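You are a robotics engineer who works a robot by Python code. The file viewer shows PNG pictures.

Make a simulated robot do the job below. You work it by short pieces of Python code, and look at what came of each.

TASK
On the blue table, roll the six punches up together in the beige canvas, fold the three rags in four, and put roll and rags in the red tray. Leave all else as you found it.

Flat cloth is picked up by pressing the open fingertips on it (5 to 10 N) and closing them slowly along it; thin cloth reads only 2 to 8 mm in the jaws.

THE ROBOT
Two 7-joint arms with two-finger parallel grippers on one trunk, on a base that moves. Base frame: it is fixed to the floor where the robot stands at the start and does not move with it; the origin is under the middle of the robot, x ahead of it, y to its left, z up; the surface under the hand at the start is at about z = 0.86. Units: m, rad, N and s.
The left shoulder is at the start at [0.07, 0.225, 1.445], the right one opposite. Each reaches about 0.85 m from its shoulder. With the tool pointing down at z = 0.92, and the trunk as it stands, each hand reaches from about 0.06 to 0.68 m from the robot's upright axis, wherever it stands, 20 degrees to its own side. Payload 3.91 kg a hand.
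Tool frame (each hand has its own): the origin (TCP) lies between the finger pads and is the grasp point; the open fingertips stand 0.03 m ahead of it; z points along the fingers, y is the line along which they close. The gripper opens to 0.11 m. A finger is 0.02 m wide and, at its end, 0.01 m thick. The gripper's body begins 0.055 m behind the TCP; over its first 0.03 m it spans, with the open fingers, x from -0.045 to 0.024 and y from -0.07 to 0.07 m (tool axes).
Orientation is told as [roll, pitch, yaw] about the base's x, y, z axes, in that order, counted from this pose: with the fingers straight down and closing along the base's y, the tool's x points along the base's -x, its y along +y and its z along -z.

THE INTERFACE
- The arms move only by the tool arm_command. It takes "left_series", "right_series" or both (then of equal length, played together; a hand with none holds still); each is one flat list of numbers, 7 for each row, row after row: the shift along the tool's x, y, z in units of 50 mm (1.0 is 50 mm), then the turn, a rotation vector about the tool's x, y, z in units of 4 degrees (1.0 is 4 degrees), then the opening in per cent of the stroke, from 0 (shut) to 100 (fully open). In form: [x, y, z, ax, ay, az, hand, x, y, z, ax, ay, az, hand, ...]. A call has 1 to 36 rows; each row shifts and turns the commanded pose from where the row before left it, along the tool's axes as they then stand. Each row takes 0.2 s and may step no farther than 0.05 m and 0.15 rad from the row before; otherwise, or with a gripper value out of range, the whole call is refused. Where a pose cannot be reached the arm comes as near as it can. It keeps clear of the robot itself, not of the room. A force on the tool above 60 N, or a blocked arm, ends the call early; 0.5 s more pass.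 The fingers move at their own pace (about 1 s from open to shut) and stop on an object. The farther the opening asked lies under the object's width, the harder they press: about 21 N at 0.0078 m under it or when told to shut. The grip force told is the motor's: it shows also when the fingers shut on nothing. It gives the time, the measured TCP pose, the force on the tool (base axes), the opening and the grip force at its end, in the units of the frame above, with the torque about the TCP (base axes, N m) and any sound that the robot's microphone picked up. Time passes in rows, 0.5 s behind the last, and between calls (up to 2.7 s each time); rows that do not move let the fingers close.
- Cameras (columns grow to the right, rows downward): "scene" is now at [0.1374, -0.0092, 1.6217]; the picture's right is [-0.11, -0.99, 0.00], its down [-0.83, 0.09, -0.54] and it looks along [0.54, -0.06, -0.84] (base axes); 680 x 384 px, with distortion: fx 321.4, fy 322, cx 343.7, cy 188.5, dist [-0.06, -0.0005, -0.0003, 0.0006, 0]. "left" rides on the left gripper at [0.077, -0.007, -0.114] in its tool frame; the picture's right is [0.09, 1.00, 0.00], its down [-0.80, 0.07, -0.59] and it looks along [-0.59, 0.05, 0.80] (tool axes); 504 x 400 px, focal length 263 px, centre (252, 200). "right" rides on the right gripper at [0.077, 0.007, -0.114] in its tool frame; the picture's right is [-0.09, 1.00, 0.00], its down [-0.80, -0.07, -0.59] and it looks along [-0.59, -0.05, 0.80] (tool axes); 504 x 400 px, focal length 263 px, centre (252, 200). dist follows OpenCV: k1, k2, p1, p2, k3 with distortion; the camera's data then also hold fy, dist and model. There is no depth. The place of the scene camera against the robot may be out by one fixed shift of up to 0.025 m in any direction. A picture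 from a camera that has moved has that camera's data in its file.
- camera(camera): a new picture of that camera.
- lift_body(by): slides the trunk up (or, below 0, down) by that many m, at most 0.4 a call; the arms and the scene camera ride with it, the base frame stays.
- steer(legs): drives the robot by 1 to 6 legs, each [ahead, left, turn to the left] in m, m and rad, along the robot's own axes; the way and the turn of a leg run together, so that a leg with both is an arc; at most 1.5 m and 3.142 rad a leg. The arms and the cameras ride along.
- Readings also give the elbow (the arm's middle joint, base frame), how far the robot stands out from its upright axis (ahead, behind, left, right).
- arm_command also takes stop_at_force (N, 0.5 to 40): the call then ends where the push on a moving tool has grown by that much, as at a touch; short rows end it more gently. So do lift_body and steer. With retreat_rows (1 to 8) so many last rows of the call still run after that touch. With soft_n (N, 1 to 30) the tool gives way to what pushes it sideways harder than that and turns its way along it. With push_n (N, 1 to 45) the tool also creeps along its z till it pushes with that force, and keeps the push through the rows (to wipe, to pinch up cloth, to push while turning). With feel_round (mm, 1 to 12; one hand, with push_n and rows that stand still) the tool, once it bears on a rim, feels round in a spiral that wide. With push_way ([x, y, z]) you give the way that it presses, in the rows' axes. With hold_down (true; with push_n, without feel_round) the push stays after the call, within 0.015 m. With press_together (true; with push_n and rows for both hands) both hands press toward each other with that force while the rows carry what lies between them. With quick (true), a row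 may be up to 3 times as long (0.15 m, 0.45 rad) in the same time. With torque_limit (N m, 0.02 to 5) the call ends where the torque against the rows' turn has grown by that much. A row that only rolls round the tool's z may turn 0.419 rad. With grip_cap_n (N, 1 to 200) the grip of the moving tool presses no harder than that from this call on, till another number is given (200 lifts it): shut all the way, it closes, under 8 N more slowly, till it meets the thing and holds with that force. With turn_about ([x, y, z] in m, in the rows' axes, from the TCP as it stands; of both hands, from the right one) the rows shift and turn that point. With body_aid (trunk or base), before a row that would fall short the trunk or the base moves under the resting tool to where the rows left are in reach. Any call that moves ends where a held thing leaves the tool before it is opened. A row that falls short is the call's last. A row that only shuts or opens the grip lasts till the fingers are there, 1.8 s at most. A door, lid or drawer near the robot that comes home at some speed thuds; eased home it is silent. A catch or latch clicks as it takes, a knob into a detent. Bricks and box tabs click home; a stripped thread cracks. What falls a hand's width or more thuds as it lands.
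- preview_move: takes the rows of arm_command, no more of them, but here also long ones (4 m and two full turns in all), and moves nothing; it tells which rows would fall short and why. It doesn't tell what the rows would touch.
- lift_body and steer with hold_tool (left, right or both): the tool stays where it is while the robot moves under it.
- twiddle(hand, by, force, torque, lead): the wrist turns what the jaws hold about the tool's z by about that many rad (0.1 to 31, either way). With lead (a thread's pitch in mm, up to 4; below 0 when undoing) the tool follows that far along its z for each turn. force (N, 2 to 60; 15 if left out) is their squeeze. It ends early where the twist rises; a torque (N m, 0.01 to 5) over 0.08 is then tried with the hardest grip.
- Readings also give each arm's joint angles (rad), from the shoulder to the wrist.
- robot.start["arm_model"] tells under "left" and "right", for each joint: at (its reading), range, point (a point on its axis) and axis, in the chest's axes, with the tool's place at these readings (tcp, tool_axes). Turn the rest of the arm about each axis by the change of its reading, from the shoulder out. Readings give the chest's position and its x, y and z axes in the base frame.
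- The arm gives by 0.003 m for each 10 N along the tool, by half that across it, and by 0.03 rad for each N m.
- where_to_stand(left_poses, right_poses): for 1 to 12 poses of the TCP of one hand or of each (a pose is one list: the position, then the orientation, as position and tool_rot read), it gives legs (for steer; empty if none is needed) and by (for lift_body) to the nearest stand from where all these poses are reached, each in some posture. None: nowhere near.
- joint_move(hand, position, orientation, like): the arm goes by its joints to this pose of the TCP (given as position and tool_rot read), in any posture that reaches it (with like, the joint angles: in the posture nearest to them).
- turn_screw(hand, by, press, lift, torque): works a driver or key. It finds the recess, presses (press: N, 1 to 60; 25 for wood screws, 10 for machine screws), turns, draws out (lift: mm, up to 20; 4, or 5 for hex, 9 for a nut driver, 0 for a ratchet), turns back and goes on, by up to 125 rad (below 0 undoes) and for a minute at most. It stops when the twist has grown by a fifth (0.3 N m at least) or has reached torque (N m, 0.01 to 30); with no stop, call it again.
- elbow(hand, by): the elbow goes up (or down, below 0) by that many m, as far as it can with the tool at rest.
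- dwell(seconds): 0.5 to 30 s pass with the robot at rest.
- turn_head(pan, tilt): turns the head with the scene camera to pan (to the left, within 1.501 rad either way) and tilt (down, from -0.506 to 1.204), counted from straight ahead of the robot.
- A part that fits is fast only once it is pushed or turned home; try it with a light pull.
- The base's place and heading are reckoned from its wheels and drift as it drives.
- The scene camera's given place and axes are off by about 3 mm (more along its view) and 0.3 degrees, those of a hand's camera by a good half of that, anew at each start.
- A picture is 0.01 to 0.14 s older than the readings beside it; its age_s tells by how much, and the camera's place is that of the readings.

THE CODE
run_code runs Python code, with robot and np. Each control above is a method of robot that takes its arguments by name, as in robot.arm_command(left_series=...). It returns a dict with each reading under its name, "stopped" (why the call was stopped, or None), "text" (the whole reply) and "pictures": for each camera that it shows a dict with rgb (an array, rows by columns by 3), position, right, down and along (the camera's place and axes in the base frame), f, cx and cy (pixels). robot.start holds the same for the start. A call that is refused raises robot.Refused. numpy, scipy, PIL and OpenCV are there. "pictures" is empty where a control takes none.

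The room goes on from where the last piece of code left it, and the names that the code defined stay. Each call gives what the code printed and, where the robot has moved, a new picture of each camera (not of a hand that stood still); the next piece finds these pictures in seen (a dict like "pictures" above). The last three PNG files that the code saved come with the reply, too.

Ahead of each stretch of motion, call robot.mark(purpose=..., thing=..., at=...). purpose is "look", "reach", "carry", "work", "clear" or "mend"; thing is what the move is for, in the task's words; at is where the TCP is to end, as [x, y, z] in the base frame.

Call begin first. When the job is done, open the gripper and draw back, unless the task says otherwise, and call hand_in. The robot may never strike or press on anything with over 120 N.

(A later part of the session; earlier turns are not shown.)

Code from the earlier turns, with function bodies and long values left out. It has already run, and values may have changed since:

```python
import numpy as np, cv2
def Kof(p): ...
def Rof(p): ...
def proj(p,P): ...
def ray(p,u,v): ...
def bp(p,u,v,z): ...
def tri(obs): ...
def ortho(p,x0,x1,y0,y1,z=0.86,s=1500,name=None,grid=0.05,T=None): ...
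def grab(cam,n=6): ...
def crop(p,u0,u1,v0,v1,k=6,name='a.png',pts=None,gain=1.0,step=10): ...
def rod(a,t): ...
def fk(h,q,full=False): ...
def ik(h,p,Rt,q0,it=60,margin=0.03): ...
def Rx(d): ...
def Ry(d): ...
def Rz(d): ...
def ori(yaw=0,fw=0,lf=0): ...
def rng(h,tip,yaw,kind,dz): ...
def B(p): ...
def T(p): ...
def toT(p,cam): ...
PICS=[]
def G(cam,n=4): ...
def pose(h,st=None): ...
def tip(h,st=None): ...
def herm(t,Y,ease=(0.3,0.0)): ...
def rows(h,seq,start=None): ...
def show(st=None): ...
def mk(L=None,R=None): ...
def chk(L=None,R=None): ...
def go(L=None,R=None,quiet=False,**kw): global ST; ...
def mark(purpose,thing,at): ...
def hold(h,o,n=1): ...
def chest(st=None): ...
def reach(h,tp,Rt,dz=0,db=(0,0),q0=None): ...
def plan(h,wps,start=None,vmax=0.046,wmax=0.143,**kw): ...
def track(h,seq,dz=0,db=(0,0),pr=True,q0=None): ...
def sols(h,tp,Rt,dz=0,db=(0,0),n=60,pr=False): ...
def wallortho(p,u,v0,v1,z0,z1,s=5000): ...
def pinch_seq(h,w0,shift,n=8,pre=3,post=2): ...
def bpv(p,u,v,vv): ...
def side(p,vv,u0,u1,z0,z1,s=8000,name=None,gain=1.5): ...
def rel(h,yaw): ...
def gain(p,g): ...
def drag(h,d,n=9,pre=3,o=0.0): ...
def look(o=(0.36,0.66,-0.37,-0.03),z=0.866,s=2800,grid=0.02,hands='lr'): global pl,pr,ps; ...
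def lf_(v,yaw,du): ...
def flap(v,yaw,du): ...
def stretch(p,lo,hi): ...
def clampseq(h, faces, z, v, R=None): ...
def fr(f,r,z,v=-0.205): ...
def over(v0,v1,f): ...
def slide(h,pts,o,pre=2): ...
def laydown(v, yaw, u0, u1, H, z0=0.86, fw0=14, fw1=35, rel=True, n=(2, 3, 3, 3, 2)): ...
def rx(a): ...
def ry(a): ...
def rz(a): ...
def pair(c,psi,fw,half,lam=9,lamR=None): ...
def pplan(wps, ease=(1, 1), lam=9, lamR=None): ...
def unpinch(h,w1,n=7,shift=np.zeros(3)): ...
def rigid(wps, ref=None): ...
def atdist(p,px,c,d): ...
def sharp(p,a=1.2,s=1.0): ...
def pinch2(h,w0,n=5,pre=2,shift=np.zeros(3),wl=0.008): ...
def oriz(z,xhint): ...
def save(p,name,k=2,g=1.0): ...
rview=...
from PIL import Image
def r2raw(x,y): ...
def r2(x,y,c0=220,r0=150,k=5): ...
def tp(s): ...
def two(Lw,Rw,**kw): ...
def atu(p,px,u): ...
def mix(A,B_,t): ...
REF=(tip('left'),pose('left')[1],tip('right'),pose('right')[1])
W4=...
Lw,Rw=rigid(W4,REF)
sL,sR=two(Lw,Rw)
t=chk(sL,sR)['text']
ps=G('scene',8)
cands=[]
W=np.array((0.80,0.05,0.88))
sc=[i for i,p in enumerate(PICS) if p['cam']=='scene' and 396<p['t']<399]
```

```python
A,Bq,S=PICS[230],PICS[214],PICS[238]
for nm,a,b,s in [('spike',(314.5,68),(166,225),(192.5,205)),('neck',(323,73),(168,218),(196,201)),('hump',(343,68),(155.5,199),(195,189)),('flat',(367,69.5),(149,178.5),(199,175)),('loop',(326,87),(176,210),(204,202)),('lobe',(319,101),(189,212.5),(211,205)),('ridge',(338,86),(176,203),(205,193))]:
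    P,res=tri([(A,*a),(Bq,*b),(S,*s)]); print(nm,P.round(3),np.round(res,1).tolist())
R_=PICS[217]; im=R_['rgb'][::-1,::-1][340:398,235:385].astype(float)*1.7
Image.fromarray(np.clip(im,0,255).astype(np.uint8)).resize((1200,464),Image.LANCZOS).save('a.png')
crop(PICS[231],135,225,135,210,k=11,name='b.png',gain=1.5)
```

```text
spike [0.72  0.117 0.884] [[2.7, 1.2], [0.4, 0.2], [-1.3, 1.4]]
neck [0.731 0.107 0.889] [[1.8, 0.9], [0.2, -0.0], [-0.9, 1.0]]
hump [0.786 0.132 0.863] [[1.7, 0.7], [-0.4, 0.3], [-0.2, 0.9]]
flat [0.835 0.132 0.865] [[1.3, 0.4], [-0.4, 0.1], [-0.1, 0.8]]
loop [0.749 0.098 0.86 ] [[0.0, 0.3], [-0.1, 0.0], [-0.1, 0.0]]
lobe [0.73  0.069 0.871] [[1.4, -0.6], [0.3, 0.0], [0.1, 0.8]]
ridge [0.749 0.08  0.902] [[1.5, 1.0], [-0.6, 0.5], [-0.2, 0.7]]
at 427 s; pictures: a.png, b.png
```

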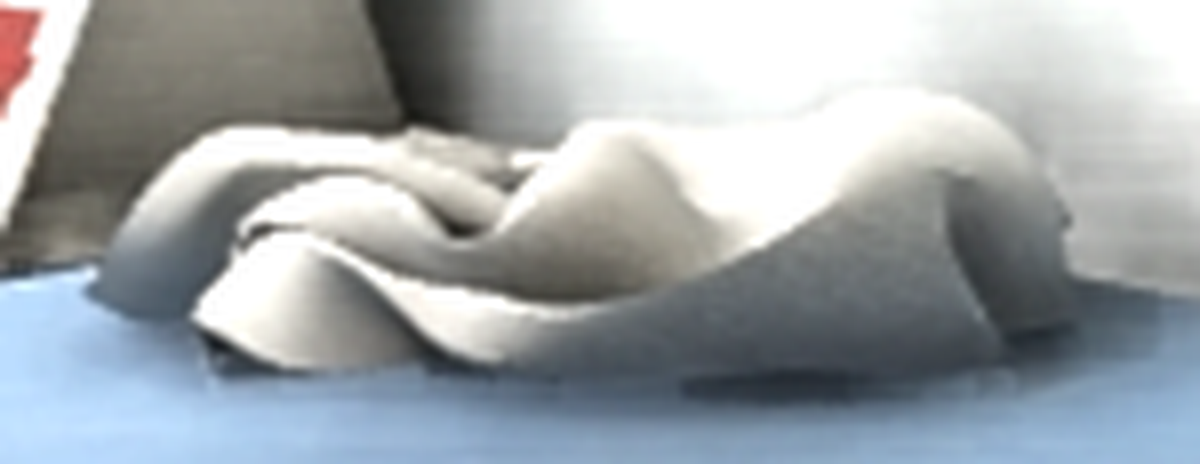

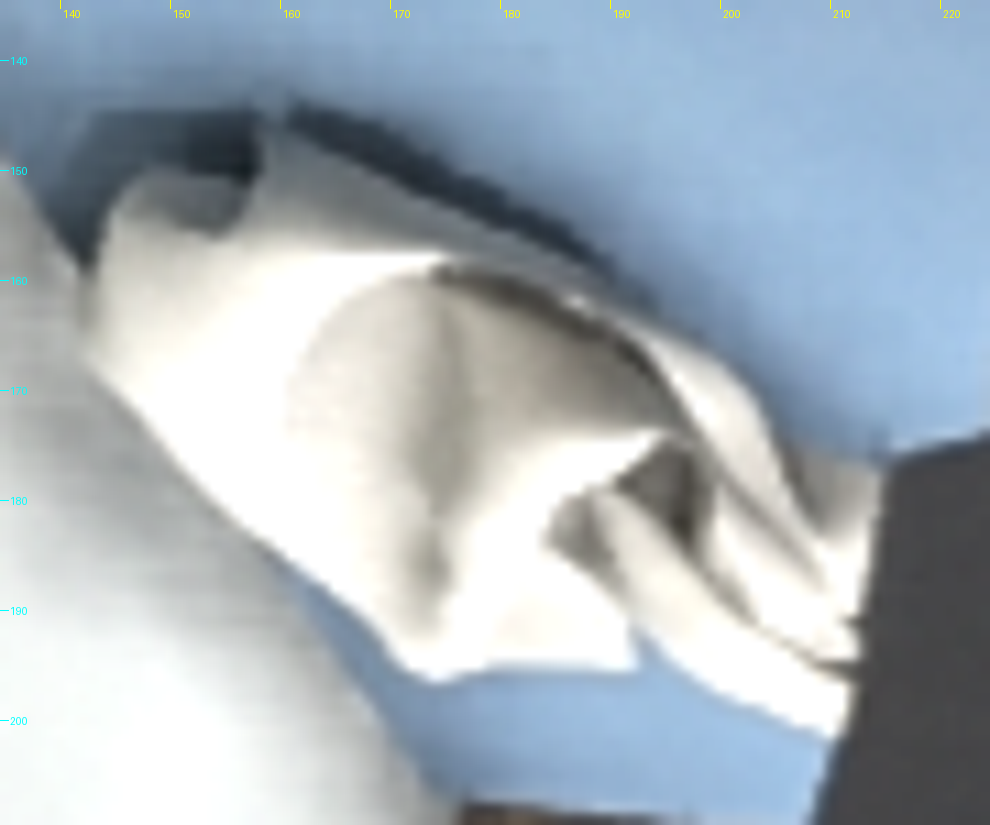

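```python
for px in [(159,205),(153,165),(137,219),(117,287)]: print(px,bp(ps,*px,0.86).round(3),bp(ps,*px,0.82).round(3))
az=np.radians(-17); pit=np.radians(32)
zW=np.array((np.cos(az)*np.cos(pit),np.sin(az)*np.cos(pit),-np.sin(pit))); RW=oriz(zW,(0,0,1))
tgW=np.array((0.746,0.111,0.878)); pre=tgW-0.06*zW+np.array((0,0,0.005))
Lw=[((0.63,-0.02,0.99),mix(pose('left')[1],RW,0.5),0.035,7),(pre,RW,0.03,8)]
sL=plan('left',Lw); a=track('left',sL); print(len(sL),pre)
print(chk(sL,None)['text'][-200:])
_=track('left',plan('left',Lw+[(tgW,RW,0.03,4)]))
```

```text
(159, 205) [0.739 0.223 0.86 ] [0.762 0.251 0.82 ]
(153, 165) [0.879 0.289 0.86 ] [0.91 0.32 0.82]
(137, 219) [0.694 0.272 0.86 ] [0.715 0.302 0.82 ]
(117, 287) [0.507 0.258 0.86 ] [0.518 0.287 0.82 ]
left min J6 -0.73 max err 0.1 last [ 0.97  1.02 -2.26  1.16  0.68  0.02 -1.48  0.03]
15 [0.69734045 0.12587672 0.91479516]
left 15 rows; max step 0.028 m 0.142 rad
every row is in reach
every row is in reach
left min J6 -0.73 max err 0.0 last [ 0.84  0.79 -2.16  0.81  0.65  0.08 -1.36  0.02]
at 427 s; pictures: scene
```

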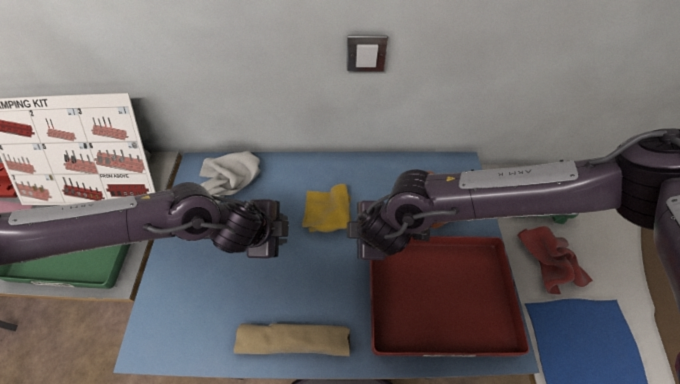

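```python
RA=oriz((0.1,0.97,-0.2),(0,0,-1))
Rw=[((0.60,-0.32,1.01),mix(pose('right')[1],RA,0.5),0.045,7),((0.58,-0.31,1.06),RA,0.045,8)]
sL,sR=two(Lw,Rw); _=track('right',sR); t=chk(sL,sR)['text']; print(t[-50:])
if 'short' not in t:
    mark('reach','corner of the white rag',pre)
    go(sL,sR)
    ps=G('scene',4); pl=G('left',6); pr=G('right',4)
    crop(pl,160,370,20,230,k=5,name='l.png',gain=1.2,pts=[tgW])
```

```text
right min J6 -0.64 max err 0.0 last [ 0.98  0.93 -1.86  1.66  0.13  0.64  0.87  0.  ]
left 15 rows; max step 0.028 m 0.142 rad
right 15 rows; max step 0.009 m 0.096 rad
every row is in reach
every row is in reach
left tip [0.6983 0.1254 0.9164] z [ 0.81 -0.25 -0.53] x [ 0.507 -0.154  0.848] open 0.0306 gf 0.0 F [-2.9 -3.1 -4. ] q [ 0.89  1.06 -2.1   1.19  0.62  0.06 -1.56]
right tip [ 0.5807 -0.3101  1.0607] z [ 0.097  0.975 -0.202] x [-0.027 -0.201 -0.979] open 0.0436 gf 0.0 F [ 2.8 -1.4  2.7] q [ 0.98  0.94 -1.84  1.67  0.11  0.64  0.86]
t 430.2 stopped None chest [ 0.157 -0.287  1.445] {"left joints allow a turn about the tool's z of": [1.571, -6.283], "right joints allow a turn about the tool's z of": [2.967, -4.189], 'stops so far': 2}
at 430 s; pictures: scene, right, left, l.png
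```

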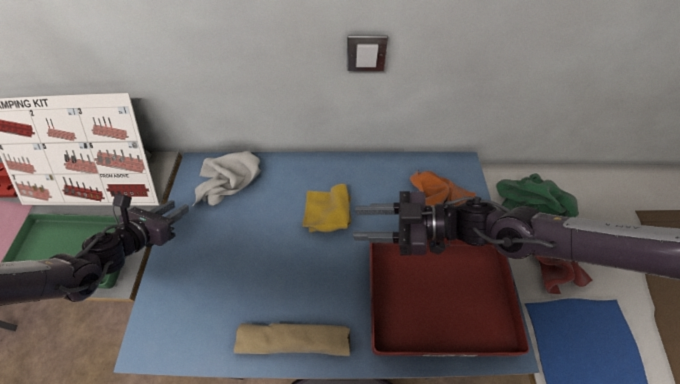

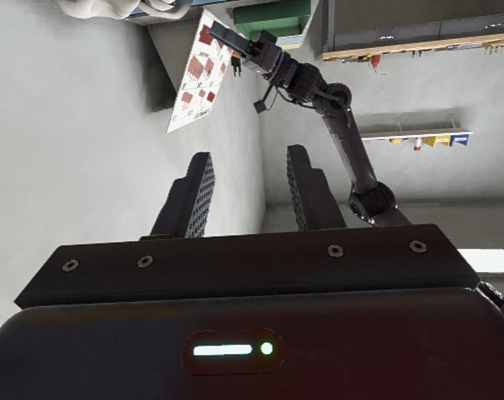

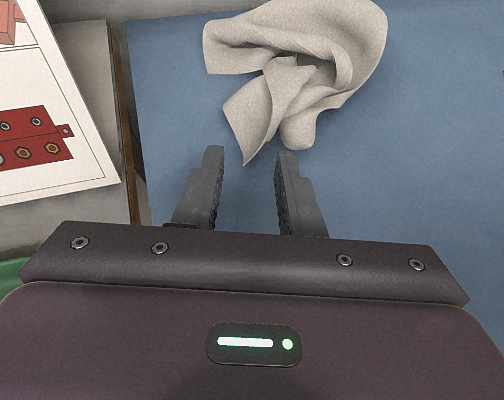

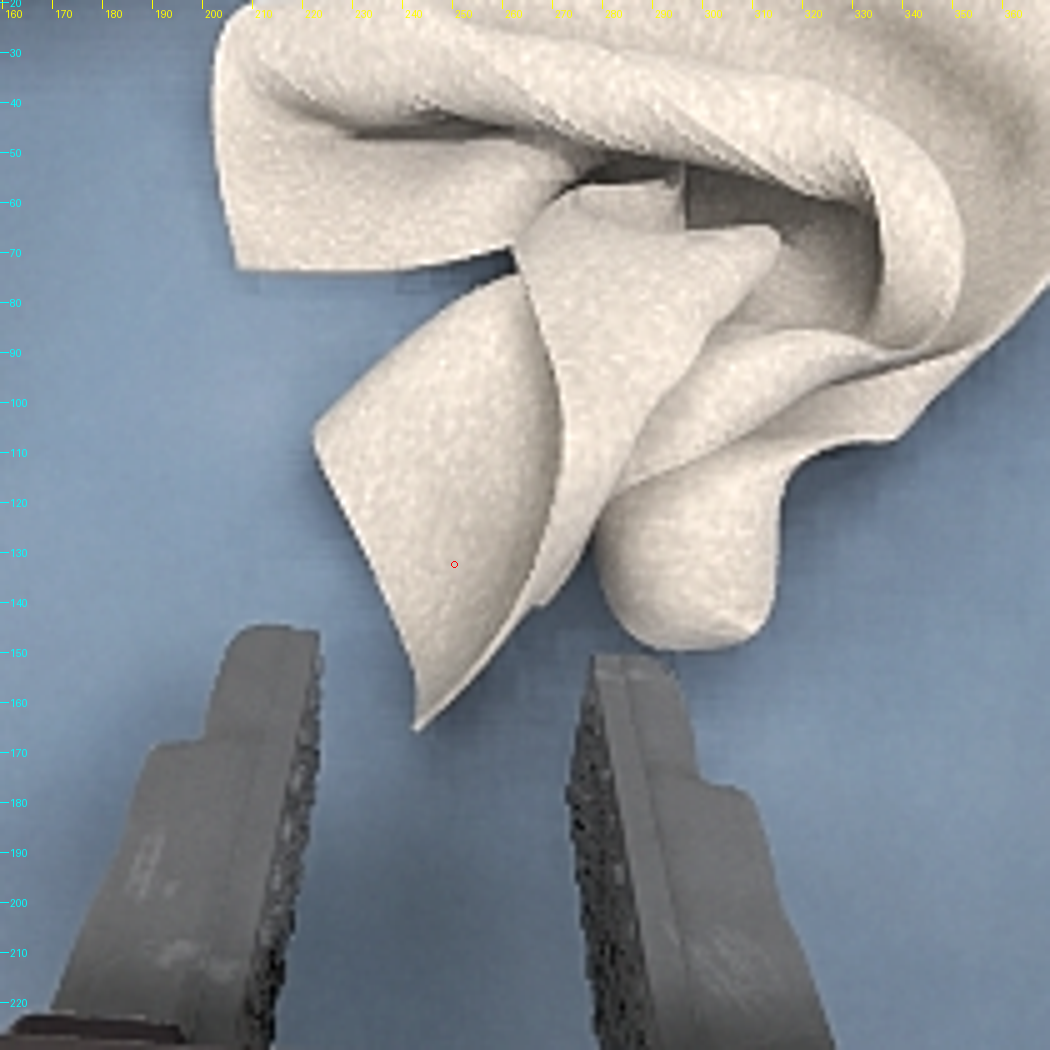

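```python
print(tri([(pl,243,165.5),(A,314.5,68),(Bq,166,225),(S,192.5,205)]))
print(tri([(pl,243,165.5),(ps,192.5,205)]))
print(tri([(pl,222,107),(A,343,68),(Bq,155.5,199)]))
for z in (0.875,0.885,0.895,0.905):
    print(z,[bp(pl,*px,z).round(3).tolist() for px in [(255,153),(266,138),(272,105),(281,120)]])
for z in (0.861,0.87): print(z,[bp(pl,*px,z).round(3).tolist() for px in [(243,165.5),(241,148),(234,130),(222,107),(268,140),(279,130)]])
crop(ps,183,268,143,213,k=11,name='s.png',gain=1.25,pts=[tgW])
```

```text
(array([0.72413425, 0.12233807, 0.87265388]), [array([-0. , -4.5]), array([1.5, 1.5]), array([-0.2, -0.1]), array([-1.3,  2.3])])
(array([0.72818081, 0.12172906, 0.86843184]), [array([-0.7, -6.3]), array([-0.2,  1.9])])
(array([0.78129324, 0.1282233 , 0.870939  ]), [array([-0.9,  0.6]), array([1.7, 0.6]), array([0.2, 1.2])])
0.875 [[0.728, 0.111, 0.875], [0.74, 0.099, 0.875], [0.772, 0.084, 0.875], [0.755, 0.081, 0.875]]
0.885 [[0.722, 0.114, 0.885], [0.734, 0.102, 0.885], [0.764, 0.088, 0.885], [0.748, 0.085, 0.885]]
0.895 [[0.717, 0.116, 0.895], [0.727, 0.105, 0.895], [0.756, 0.092, 0.895], [0.741, 0.089, 0.895]]
0.905 [[0.711, 0.119, 0.905], [0.721, 0.108, 0.905], [0.748, 0.096, 0.905], [0.734, 0.093, 0.905]]
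0.861 [[0.726, 0.121, 0.861], [0.743, 0.119, 0.861], [0.763, 0.121, 0.861], [0.79, 0.126, 0.861], [0.747, 0.093, 0.861], [0.755, 0.08, 0.861]]
0.87 [[0.722, 0.123, 0.87], [0.738, 0.121, 0.87], [0.757, 0.122, 0.87], [0.783, 0.127, 0.87], [0.741, 0.096, 0.87], [0.749, 0.084, 0.87]]
at 430 s; pictures: s.png
```

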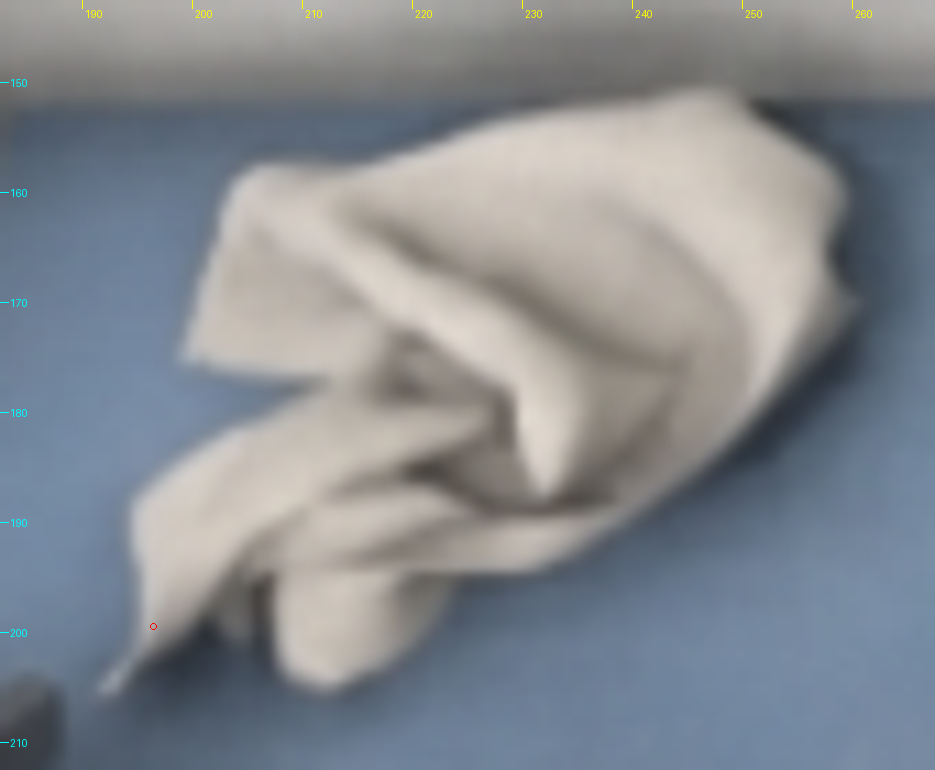

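```python
tgW=np.array((0.7455,0.1115,0.8765))
sL=plan('left',[(tgW-0.028*zW,RW,0.028,3),(tgW,RW,0.026,3)])
mark('reach','corner of the white rag',tgW)
go(sL,None)
pl=G('left',6); crop(pl,170,340,60,230,k=6,name='l.png',gain=1.2)
```

```text
left tip [0.7452 0.1118 0.8748] z [ 0.808 -0.247 -0.534] x [ 0.51  -0.16   0.845] open 0.0276 gf 0.1 F [-2.1 -1.5 -2.9] q [ 0.79  0.82 -2.02  0.83  0.59  0.12 -1.46]
right tip [ 0.5808 -0.3104  1.0603] z [ 0.097  0.975 -0.201] x [-0.028 -0.2   -0.98 ] open 0.0436 gf 0.1 F [ 2.5 -1.2  2.5] q [ 0.98  0.94 -1.84  1.67  0.11  0.64  0.86]
t 431.8 stopped None chest [ 0.158 -0.288  1.444] {"left joints allow a turn about the tool's z of": [1.92, -6.283], 'stops so far': 2}
at 432 s; pictures: scene, left, l.png
```

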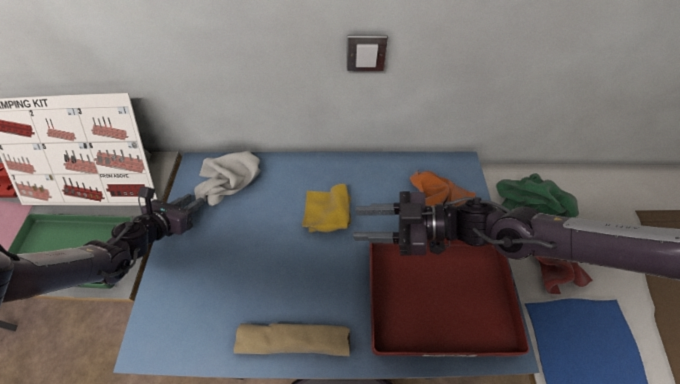

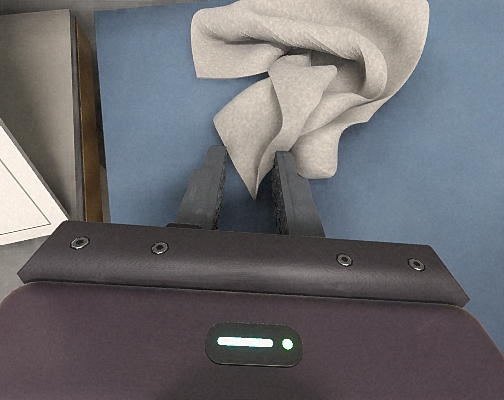

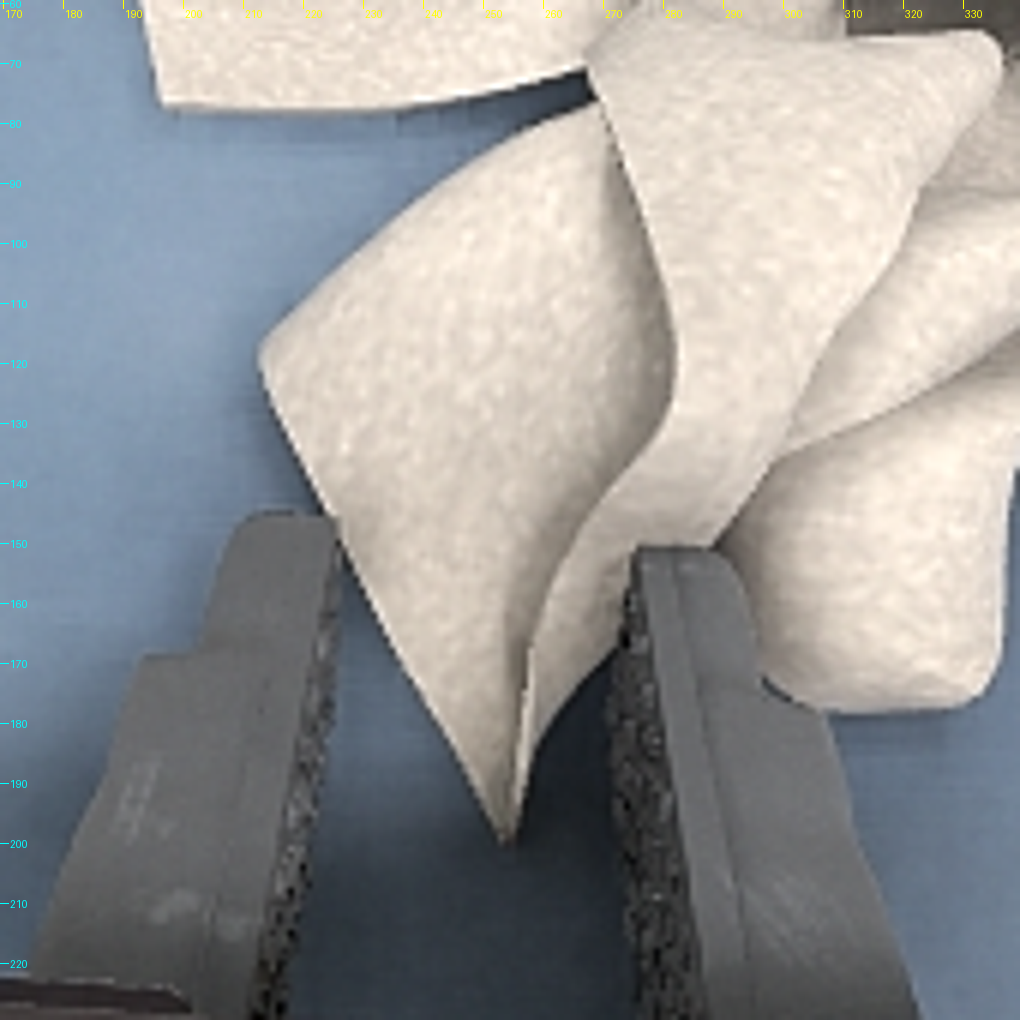

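```python
tg=tip('left')+np.array((0.004,0.0005,-0.001))
sL=plan('left',[(tg,RW,0.018,2),(tg,RW,0.0,3)]); sL+=[sL[-1]]*2
mark('reach','corner of the white rag',tg)
go(sL,None)
pl=G('left',6); crop(pl,170,340,60,230,k=6,name='l.png',gain=1.2)
```

```text
left tip [0.7494 0.1123 0.874 ] z [ 0.81  -0.249 -0.531] x [ 0.507 -0.157  0.847] open 0.0018 gf 21.1 F [-1.6 -1.9 -2.7] q [ 0.78  0.8  -2.02  0.8   0.59  0.14 -1.44]
right tip [ 0.5806 -0.3104  1.0603] z [ 0.097  0.975 -0.201] x [-0.028 -0.2   -0.98 ] open 0.0436 gf 0.1 F [ 2.4 -1.3  2.7] q [ 0.97  0.94 -1.84  1.67  0.11  0.64  0.86]
t 434.1 stopped None chest [ 0.158 -0.287  1.444] {'left_mean force': [-0.83, -2.41, -3.25], 'right_mean force': [2.68, -0.32, 2.68], "left joints allow a turn about the tool's z of": [1.92, -6.283], 'stops so far': 2}
at 434 s; pictures: scene, left, l.png
```

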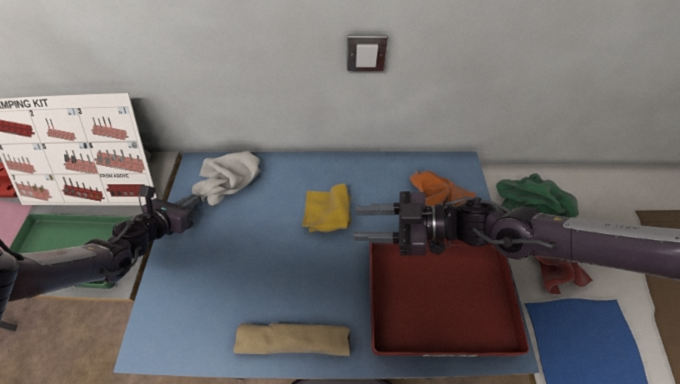

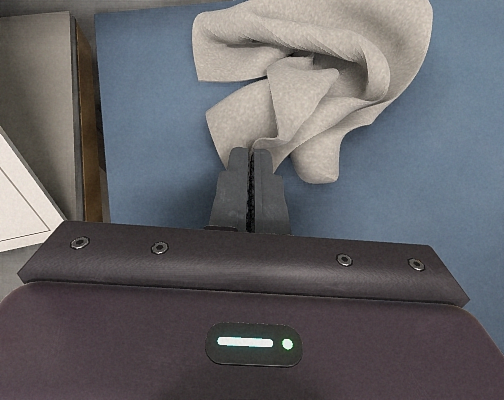

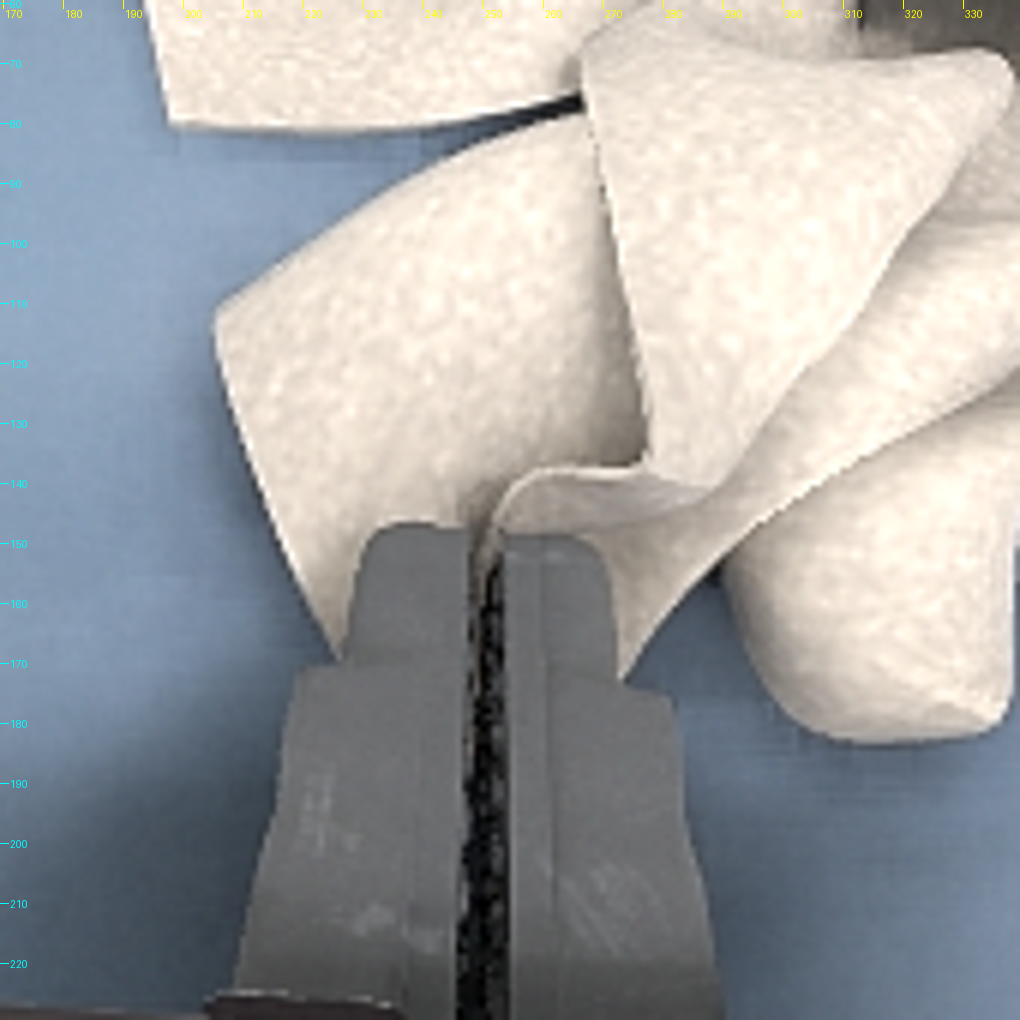

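```python
RU=ori(-90,25,-5)
Lw=[((0.745,0.10,0.96),mix(RW,RU,0.2),0.0,5),((0.735,0.06,1.14),mix(RW,RU,0.6),0.0,8),((0.70,0.0,1.28),mix(RW,RU,0.9),0.0,6),((0.64,-0.04,1.305),RU,0.0,5)]
sL=plan('left',Lw); a=track('left',sL); t=chk(sL,None)['text']; print(len(sL),t[-100:])
if 'short' not in t:
    mark('carry','white rag, lifted by a corner',(0.64,-0.04,1.305))
    go(sL,None)
    ps=G('scene',6); pl=G('left',4); pr=G('right',6)
    crop(ps,130,300,70,270,k=5,name='s.png',gain=1.2); rview(pr,g=1.3,c=(130,380),r=(150,400),k=4)
```

```text
left min J6 -0.40 max err 0.1 last [ 2.11  1.16 -1.72  2.13 -1.44  0.05  1.01  0.  ]
left 24 rows; max step 0.031 m 0.109 rad
every row is in reach
24 every row is in reach
left tip [ 0.6392 -0.0395  1.3055] z [ 0.421 -0.081 -0.903] x [ 0.002  0.996 -0.089] open 0.0018 gf 20.9 F [ 1.5 -0.9 -1.5] q [ 2.13  1.17 -1.73  2.14 -1.44  0.06  1.01]
right tip [ 0.5803 -0.3107  1.0602] z [ 0.097  0.975 -0.201] x [-0.028 -0.2   -0.98 ] open 0.0436 gf 0.0 F [ 2.6 -1.   3. ] q [ 0.98  0.94 -1.84  1.67  0.11  0.64  0.86]
t 439.4 stopped None chest [ 0.157 -0.288  1.443] {"left joints allow a turn about the tool's z of": [4.014, -1.92], 'stops so far': 2}
at 442 s; pictures: scene, left, s.png, r.png
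```

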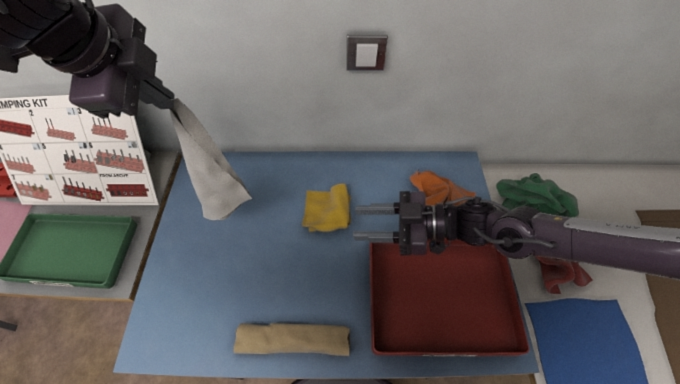

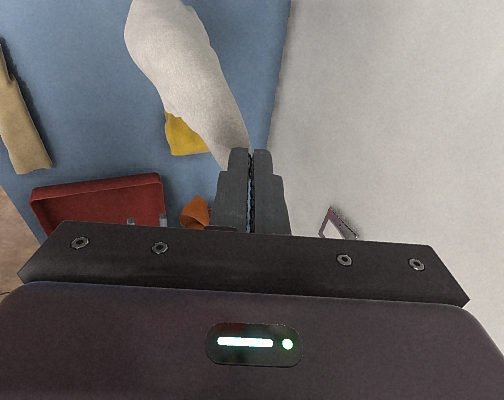

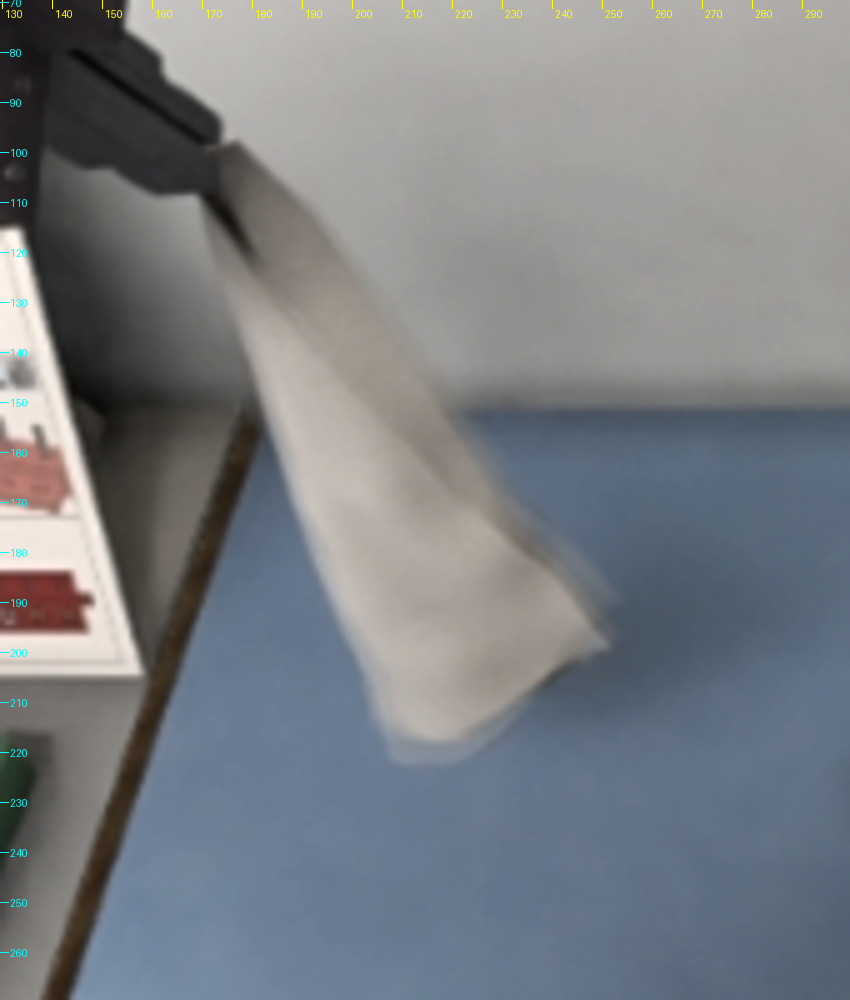

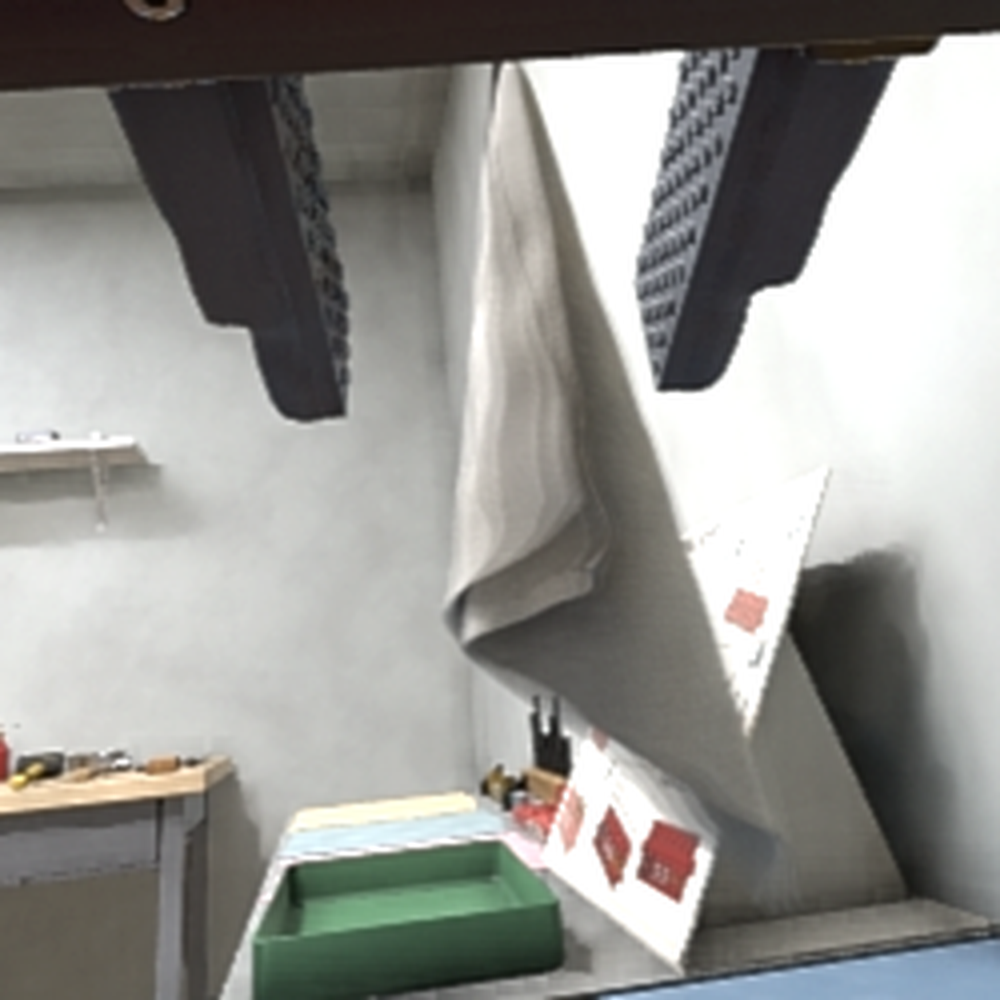

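```python
ps=G('scene',6); pl=G('left',4); pr=G('right',6)
crop(ps,160,270,90,235,k=7,name='s.png',gain=1.25); rview(pr,g=1.45,c=(220,350),r=(200,385),k=6); crop(pl,110,280,0,190,k=5,name='l.png',gain=1.2)
```

```text
at 444 s; pictures: s.png, r.png, l.png
```

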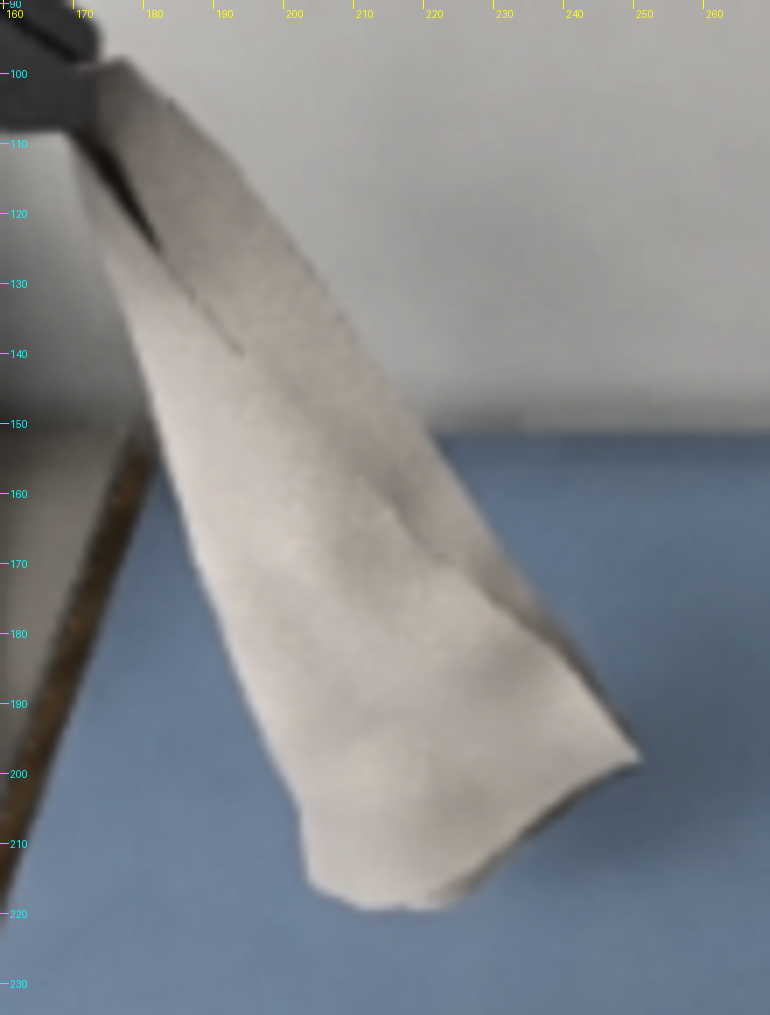

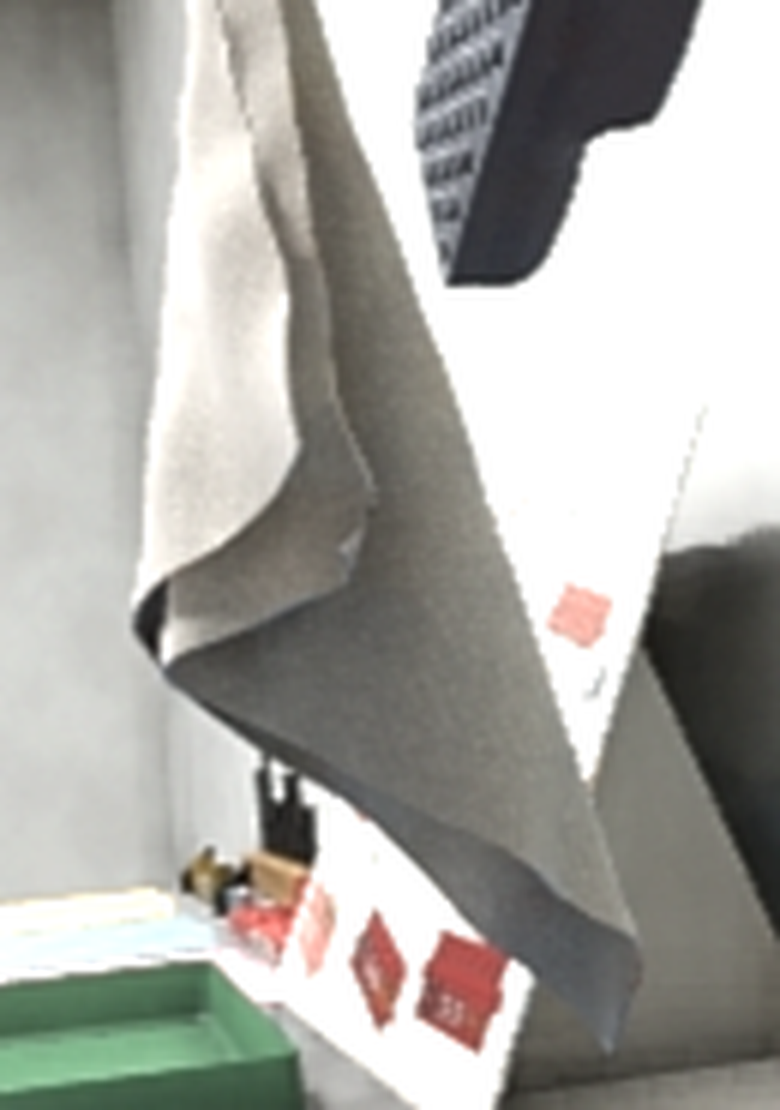

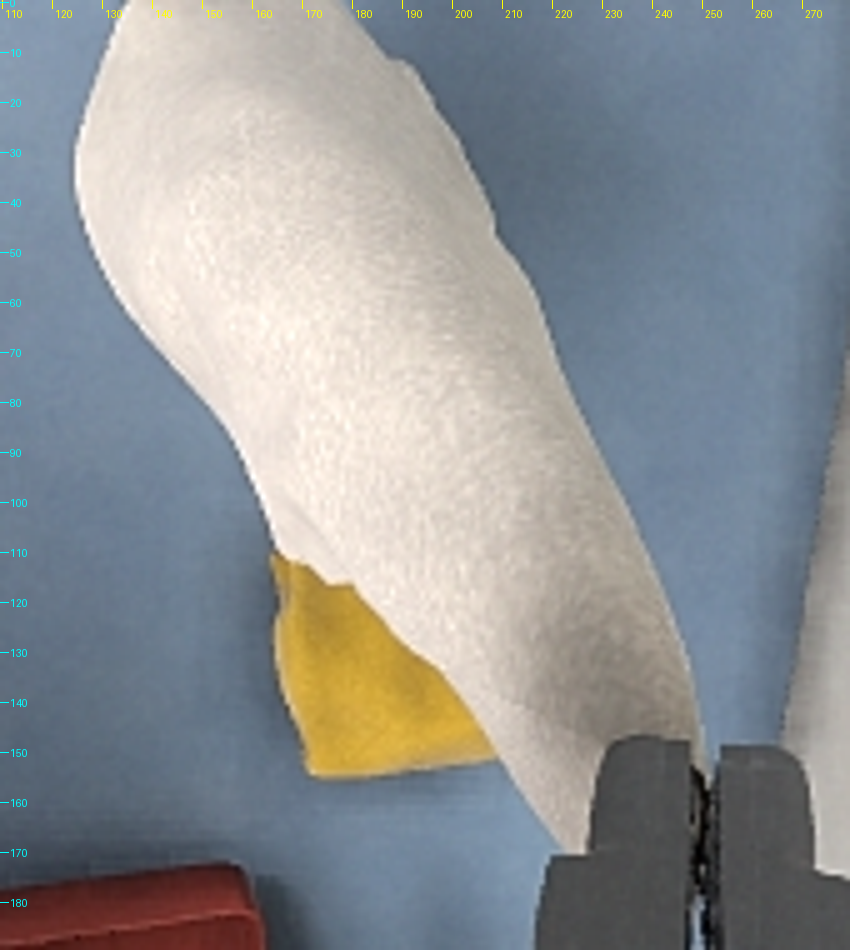

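```python
tL=tip('left')
P,res=tri([(ps,251.5,198),(pr,*r2(298,445,220,200,6))]); print(P.round(3),np.round(res,1).tolist(),np.linalg.norm(P-tL).round(3))
P2,res=tri([(ps,222,218),(pr,*r2(135,615,220,200,6))]); print(P2.round(3),np.round(res,1).tolist(),np.linalg.norm(P2-tL).round(3))
def ray(p,px):
    d=p['along']+p['right']*(px[0]-p['cx'])/p['f']+p['down']*(px[1]-p['cy'])/p['f']; return p['position'],d/np.linalg.norm(d)
for nm,b in [('outer',(298,445)),('sec a',(372,490)),('sec b',(360,535)),('sec c',(347,580)),('fold',(168,662)),('bot',(610,1050)),('bot2',(638,965))]:
    o,d=ray(pr,r2(*b,220,200,6))
    print(nm,[((o+d*t).round(3).tolist(),proj(ps,o+d*t).round().astype(int).tolist(),round(float(np.linalg.norm(o+d*t-tL)),3)) for t in (0.36,0.40,0.44,0.48)])
rview(pr,g=1.6,c=(235,300),r=(255,320),k=14)
```

```text
[ 0.631 -0.107  1.07 ] [[-0.1, 0.3], [-0.3, 0.2]] 0.246
[ 0.599 -0.045  1.042] [[-0.1, 1.0], [-1.1, 0.7]] 0.267
outer [([0.629, -0.117, 1.068], [256, 200], 0.25), ([0.637, -0.078, 1.074], [237, 195], 0.235), ([0.645, -0.039, 1.08], [218, 190], 0.226), ([0.652, -0.001, 1.086], [199, 185], 0.224)]
sec a [([0.644, -0.119, 1.057], [259, 196], 0.261), ([0.653, -0.08, 1.062], [241, 191], 0.248), ([0.662, -0.042, 1.066], [223, 186], 0.24), ([0.672, -0.003, 1.071], [205, 181], 0.239)]
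sec b [([0.64, -0.117, 1.048], [259, 200], 0.269), ([0.649, -0.078, 1.052], [241, 195], 0.257), ([0.658, -0.039, 1.056], [223, 191], 0.251), ([0.667, -0.001, 1.059], [205, 186], 0.251)]
sec c [([0.636, -0.115, 1.039], [259, 204], 0.277), ([0.645, -0.076, 1.042], [241, 200], 0.266), ([0.654, -0.037, 1.045], [223, 195], 0.261), ([0.662, 0.002, 1.048], [206, 191], 0.262)]
fold [([0.597, -0.108, 1.027], [254, 223], 0.29), ([0.602, -0.068, 1.028], [235, 221], 0.281), ([0.606, -0.029, 1.03], [217, 219], 0.278), ([0.61, 0.011, 1.031], [198, 216], 0.28)]
bot [([0.671, -0.13, 0.953], [275, 210], 0.365), ([0.684, -0.092, 0.946], [261, 207], 0.366), ([0.696, -0.055, 0.939], [247, 204], 0.371), ([0.709, -0.017, 0.932], [234, 201], 0.38)]
bot2 [([0.679, -0.13, 0.966], [275, 204], 0.354), ([0.693, -0.093, 0.96], [261, 201], 0.354), ([0.706, -0.056, 0.955], [247, 197], 0.357), ([0.72, -0.018, 0.949], [233, 193], 0.366)]
at 444 s; pictures: r.png
```

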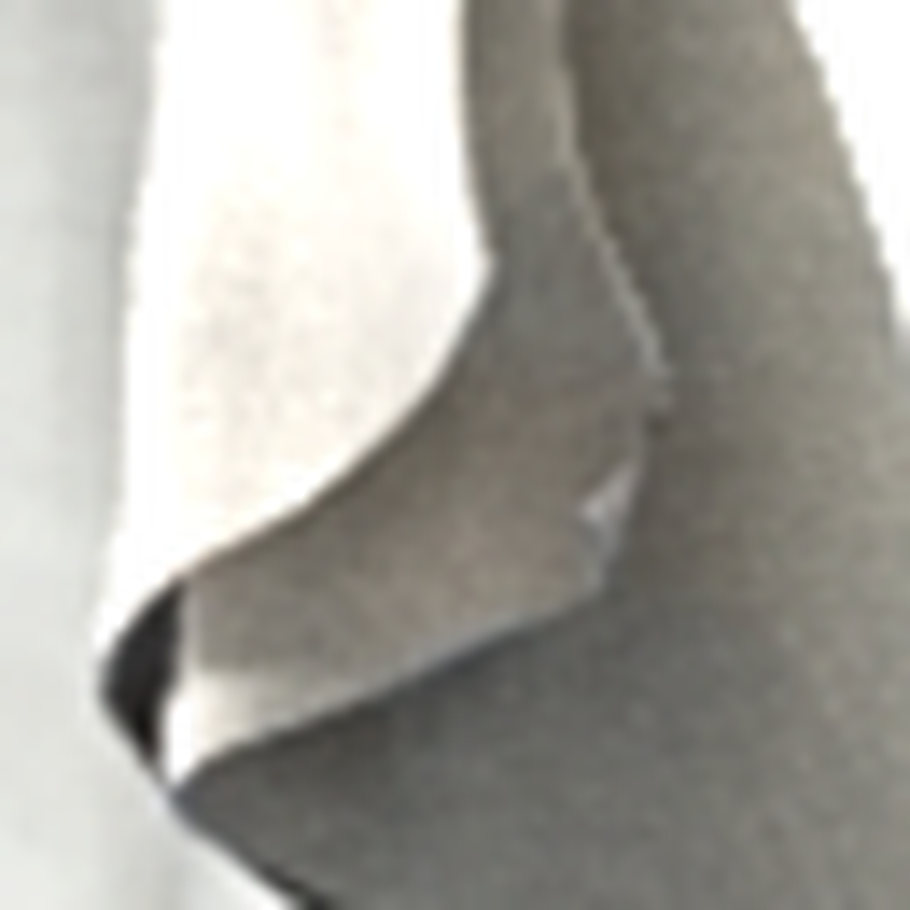

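```python
for fw in (15,30,45):
  for yend in (60,90):
    Lw=[((0.63,-0.045,1.26),ori(-30,fw,-5),0.0,9),((0.63,-0.05,1.20),ori(30,fw,0),0.0,9),((0.63,-0.05,1.15),ori(yend,fw,0),0.0,9)]
    s=plan('left',Lw); print(fw,yend,len(s),end=' '); _=track('left',s); t=chk(s,None)['text']; print('   ',t.split('\n')[1][:300])
```

```text
15 60 27 left min J6 -0.51 max err 77.4 last [ 0.47  1.   -0.4   1.98 -1.44 -0.51  2.97 77.43]
left 27 rows; max step 0.007 m 0.126 rad
left hand would fall short: row 18, 19, 20, 21, 22, 23, 24, 25 (row 18: joint 5, 7 at its end (1 is at the shoulder); short by 0.006 m and 0.087 rad; another posture of the arm reaches the last pose; with body_aid the robot looks for a place from which the rows are in reach)
Traceback (most recent call last):
  File "code179", line 4, in <module>
    s=plan('left',Lw); print(fw,yend,len(s),end=' '); _=track('left',s); t=chk(s,None)['text']; print('   ',t.split('\n')[1][:300])
                                                                                                            ~~~~~~~~~~~~~^^^
IndexError: list index out of range
at 444 s; pictures: scene
```

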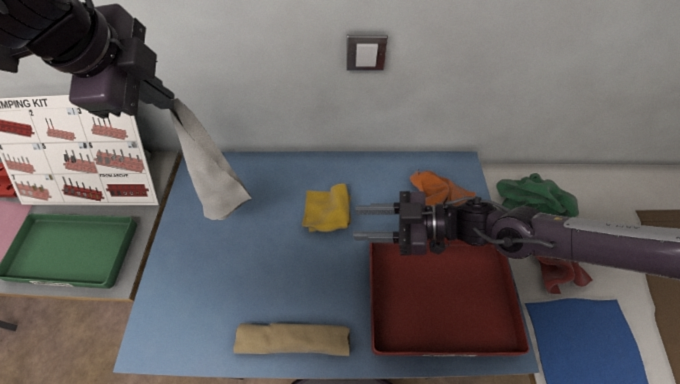

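```python
for fw,yend,zz in ((30,60,1.15),(45,60,1.15),(45,90,1.15),(60,90,1.15)):
    Lw=[((0.63,-0.045,1.26),ori(-40,fw,-5),0.0,9),((0.63,-0.05,1.20),ori(15,fw,0),0.0,9),((0.63,-0.05,zz),ori(yend,fw,0),0.0,11)]
    s=plan('left',Lw); print('==',fw,yend,len(s),end=' '); _=track('left',s); t=chk(s,None)['text']
print(robot.start['arm_model']['left'].keys()); 
am=robot.start['arm_model']['left']
for k,v in am.items():
    if isinstance(v,list) and len(v)==7: print([j['range'] for j in v])
```

```text
== 30 60 29 left min J6 -0.89 max err 36.5 last [ 0.15  0.79 -0.1   2.2  -1.44 -0.89  2.97 36.54]
left 29 rows; max step 0.007 m 0.108 rad
every row is in reach
== 45 60 29 left min J6 -0.95 max err 0.3 last [ 0.12  1.13 -0.34  2.35 -0.93 -0.95  2.97  0.23]
left 29 rows; max step 0.007 m 0.108 rad
every row is in reach
== 45 90 29 left min J6 -1.14 max err 0.3 last [-0.15  0.49  0.12  2.34 -1.1  -1.14  2.97  0.  ]
left 29 rows; max step 0.007 m 0.132 rad
every row is in reach
== 60 90 29 left min J6 -1.21 max err 12.2 last [-0.48 -0.37  0.19  2.39 -0.27 -0.84  1.39  0.27]
left 29 rows; max step 0.008 m 0.132 rad
left hand would fall short: row 11, 12, 13, 14, 15, 16, 17, 18 (row 11: the arm would meet the robot's body; short by 0.003 m and 0.052 rad; another posture of the arm reaches the last pose; with body_aid the robot looks for a place from which the rows are in reach)
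dict_keys(['at', 'range', 'point', 'axis', 'slides', 'tcp', 'tool_axes'])
Traceback (most recent call last):
  File "code180", line 7, in <module>
    if isinstance(v,list) and len(v)==7: print([j['range'] for j in v])
                                                ~^^^^^^^^^
TypeError: 'float' object is not subscriptable
at 444 s; pictures: scene
```

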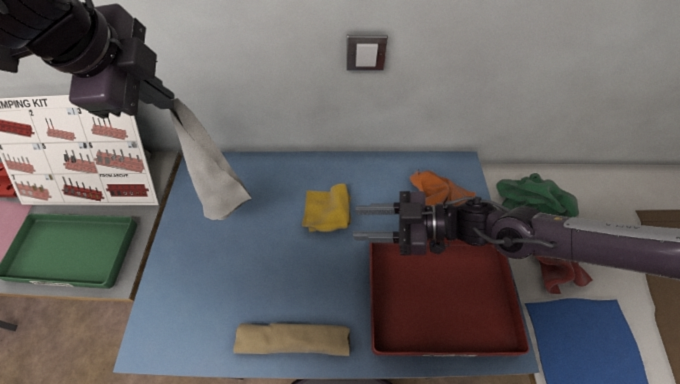

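```python
def curve_match(p1,px1,p2,poly):
    poly=np.array(poly,float); best=None
    for i in range(len(poly)-1):
        for t in np.linspace(0,1,21):
            q=poly[i]*(1-t)+poly[i+1]*t; P,res=tri([(p1,*px1),(p2,*q)]); e=np.linalg.norm(res[0])+np.linalg.norm(res[1])
            if best is None or e<best[0]: best=(e,P,q)
    return best
edge=[r2(*q,220,200,6) for q in [(298,445),(272,497),(232,538),(165,578),(135,615)]]
for a in [(246,200),(241,203),(232,210)]:
    e,P,q=curve_match(ps,a,pr,edge); print(a,round(e,2),P.round(3))
side=[r2(*q,220,200,6) for q in [(298,445),(288,380),(287,300),(270,220),(245,150)]]
for a in [(245,190),(238,182),(228,173)]:
    e,P,q=curve_match(ps,a,pr,side); print(a,round(e,2),P.round(3))
```

```text
Traceback (most recent call last):
  File "code181", line 10, in <module>
    e,P,q=curve_match(ps,a,pr,edge); print(a,round(e,2),P.round(3))
          ~~~~~~~~~~~^^^^^^^^^^^^^^
  File "code181", line 5, in curve_match
    q=poly[i]*(1-t)+poly[i+1]*t; P,res=tri([(p1,*px1),(p2,*q)]); e=np.linalg.norm(res[0])+np.linalg.norm(res[1])
                                       ~~~^^^^^^^^^^^^^^^^^^^^^
TypeError: ray() takes 2 positional arguments but 3 were given
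at 444 s; pictures: none, as the robot has not moved
```

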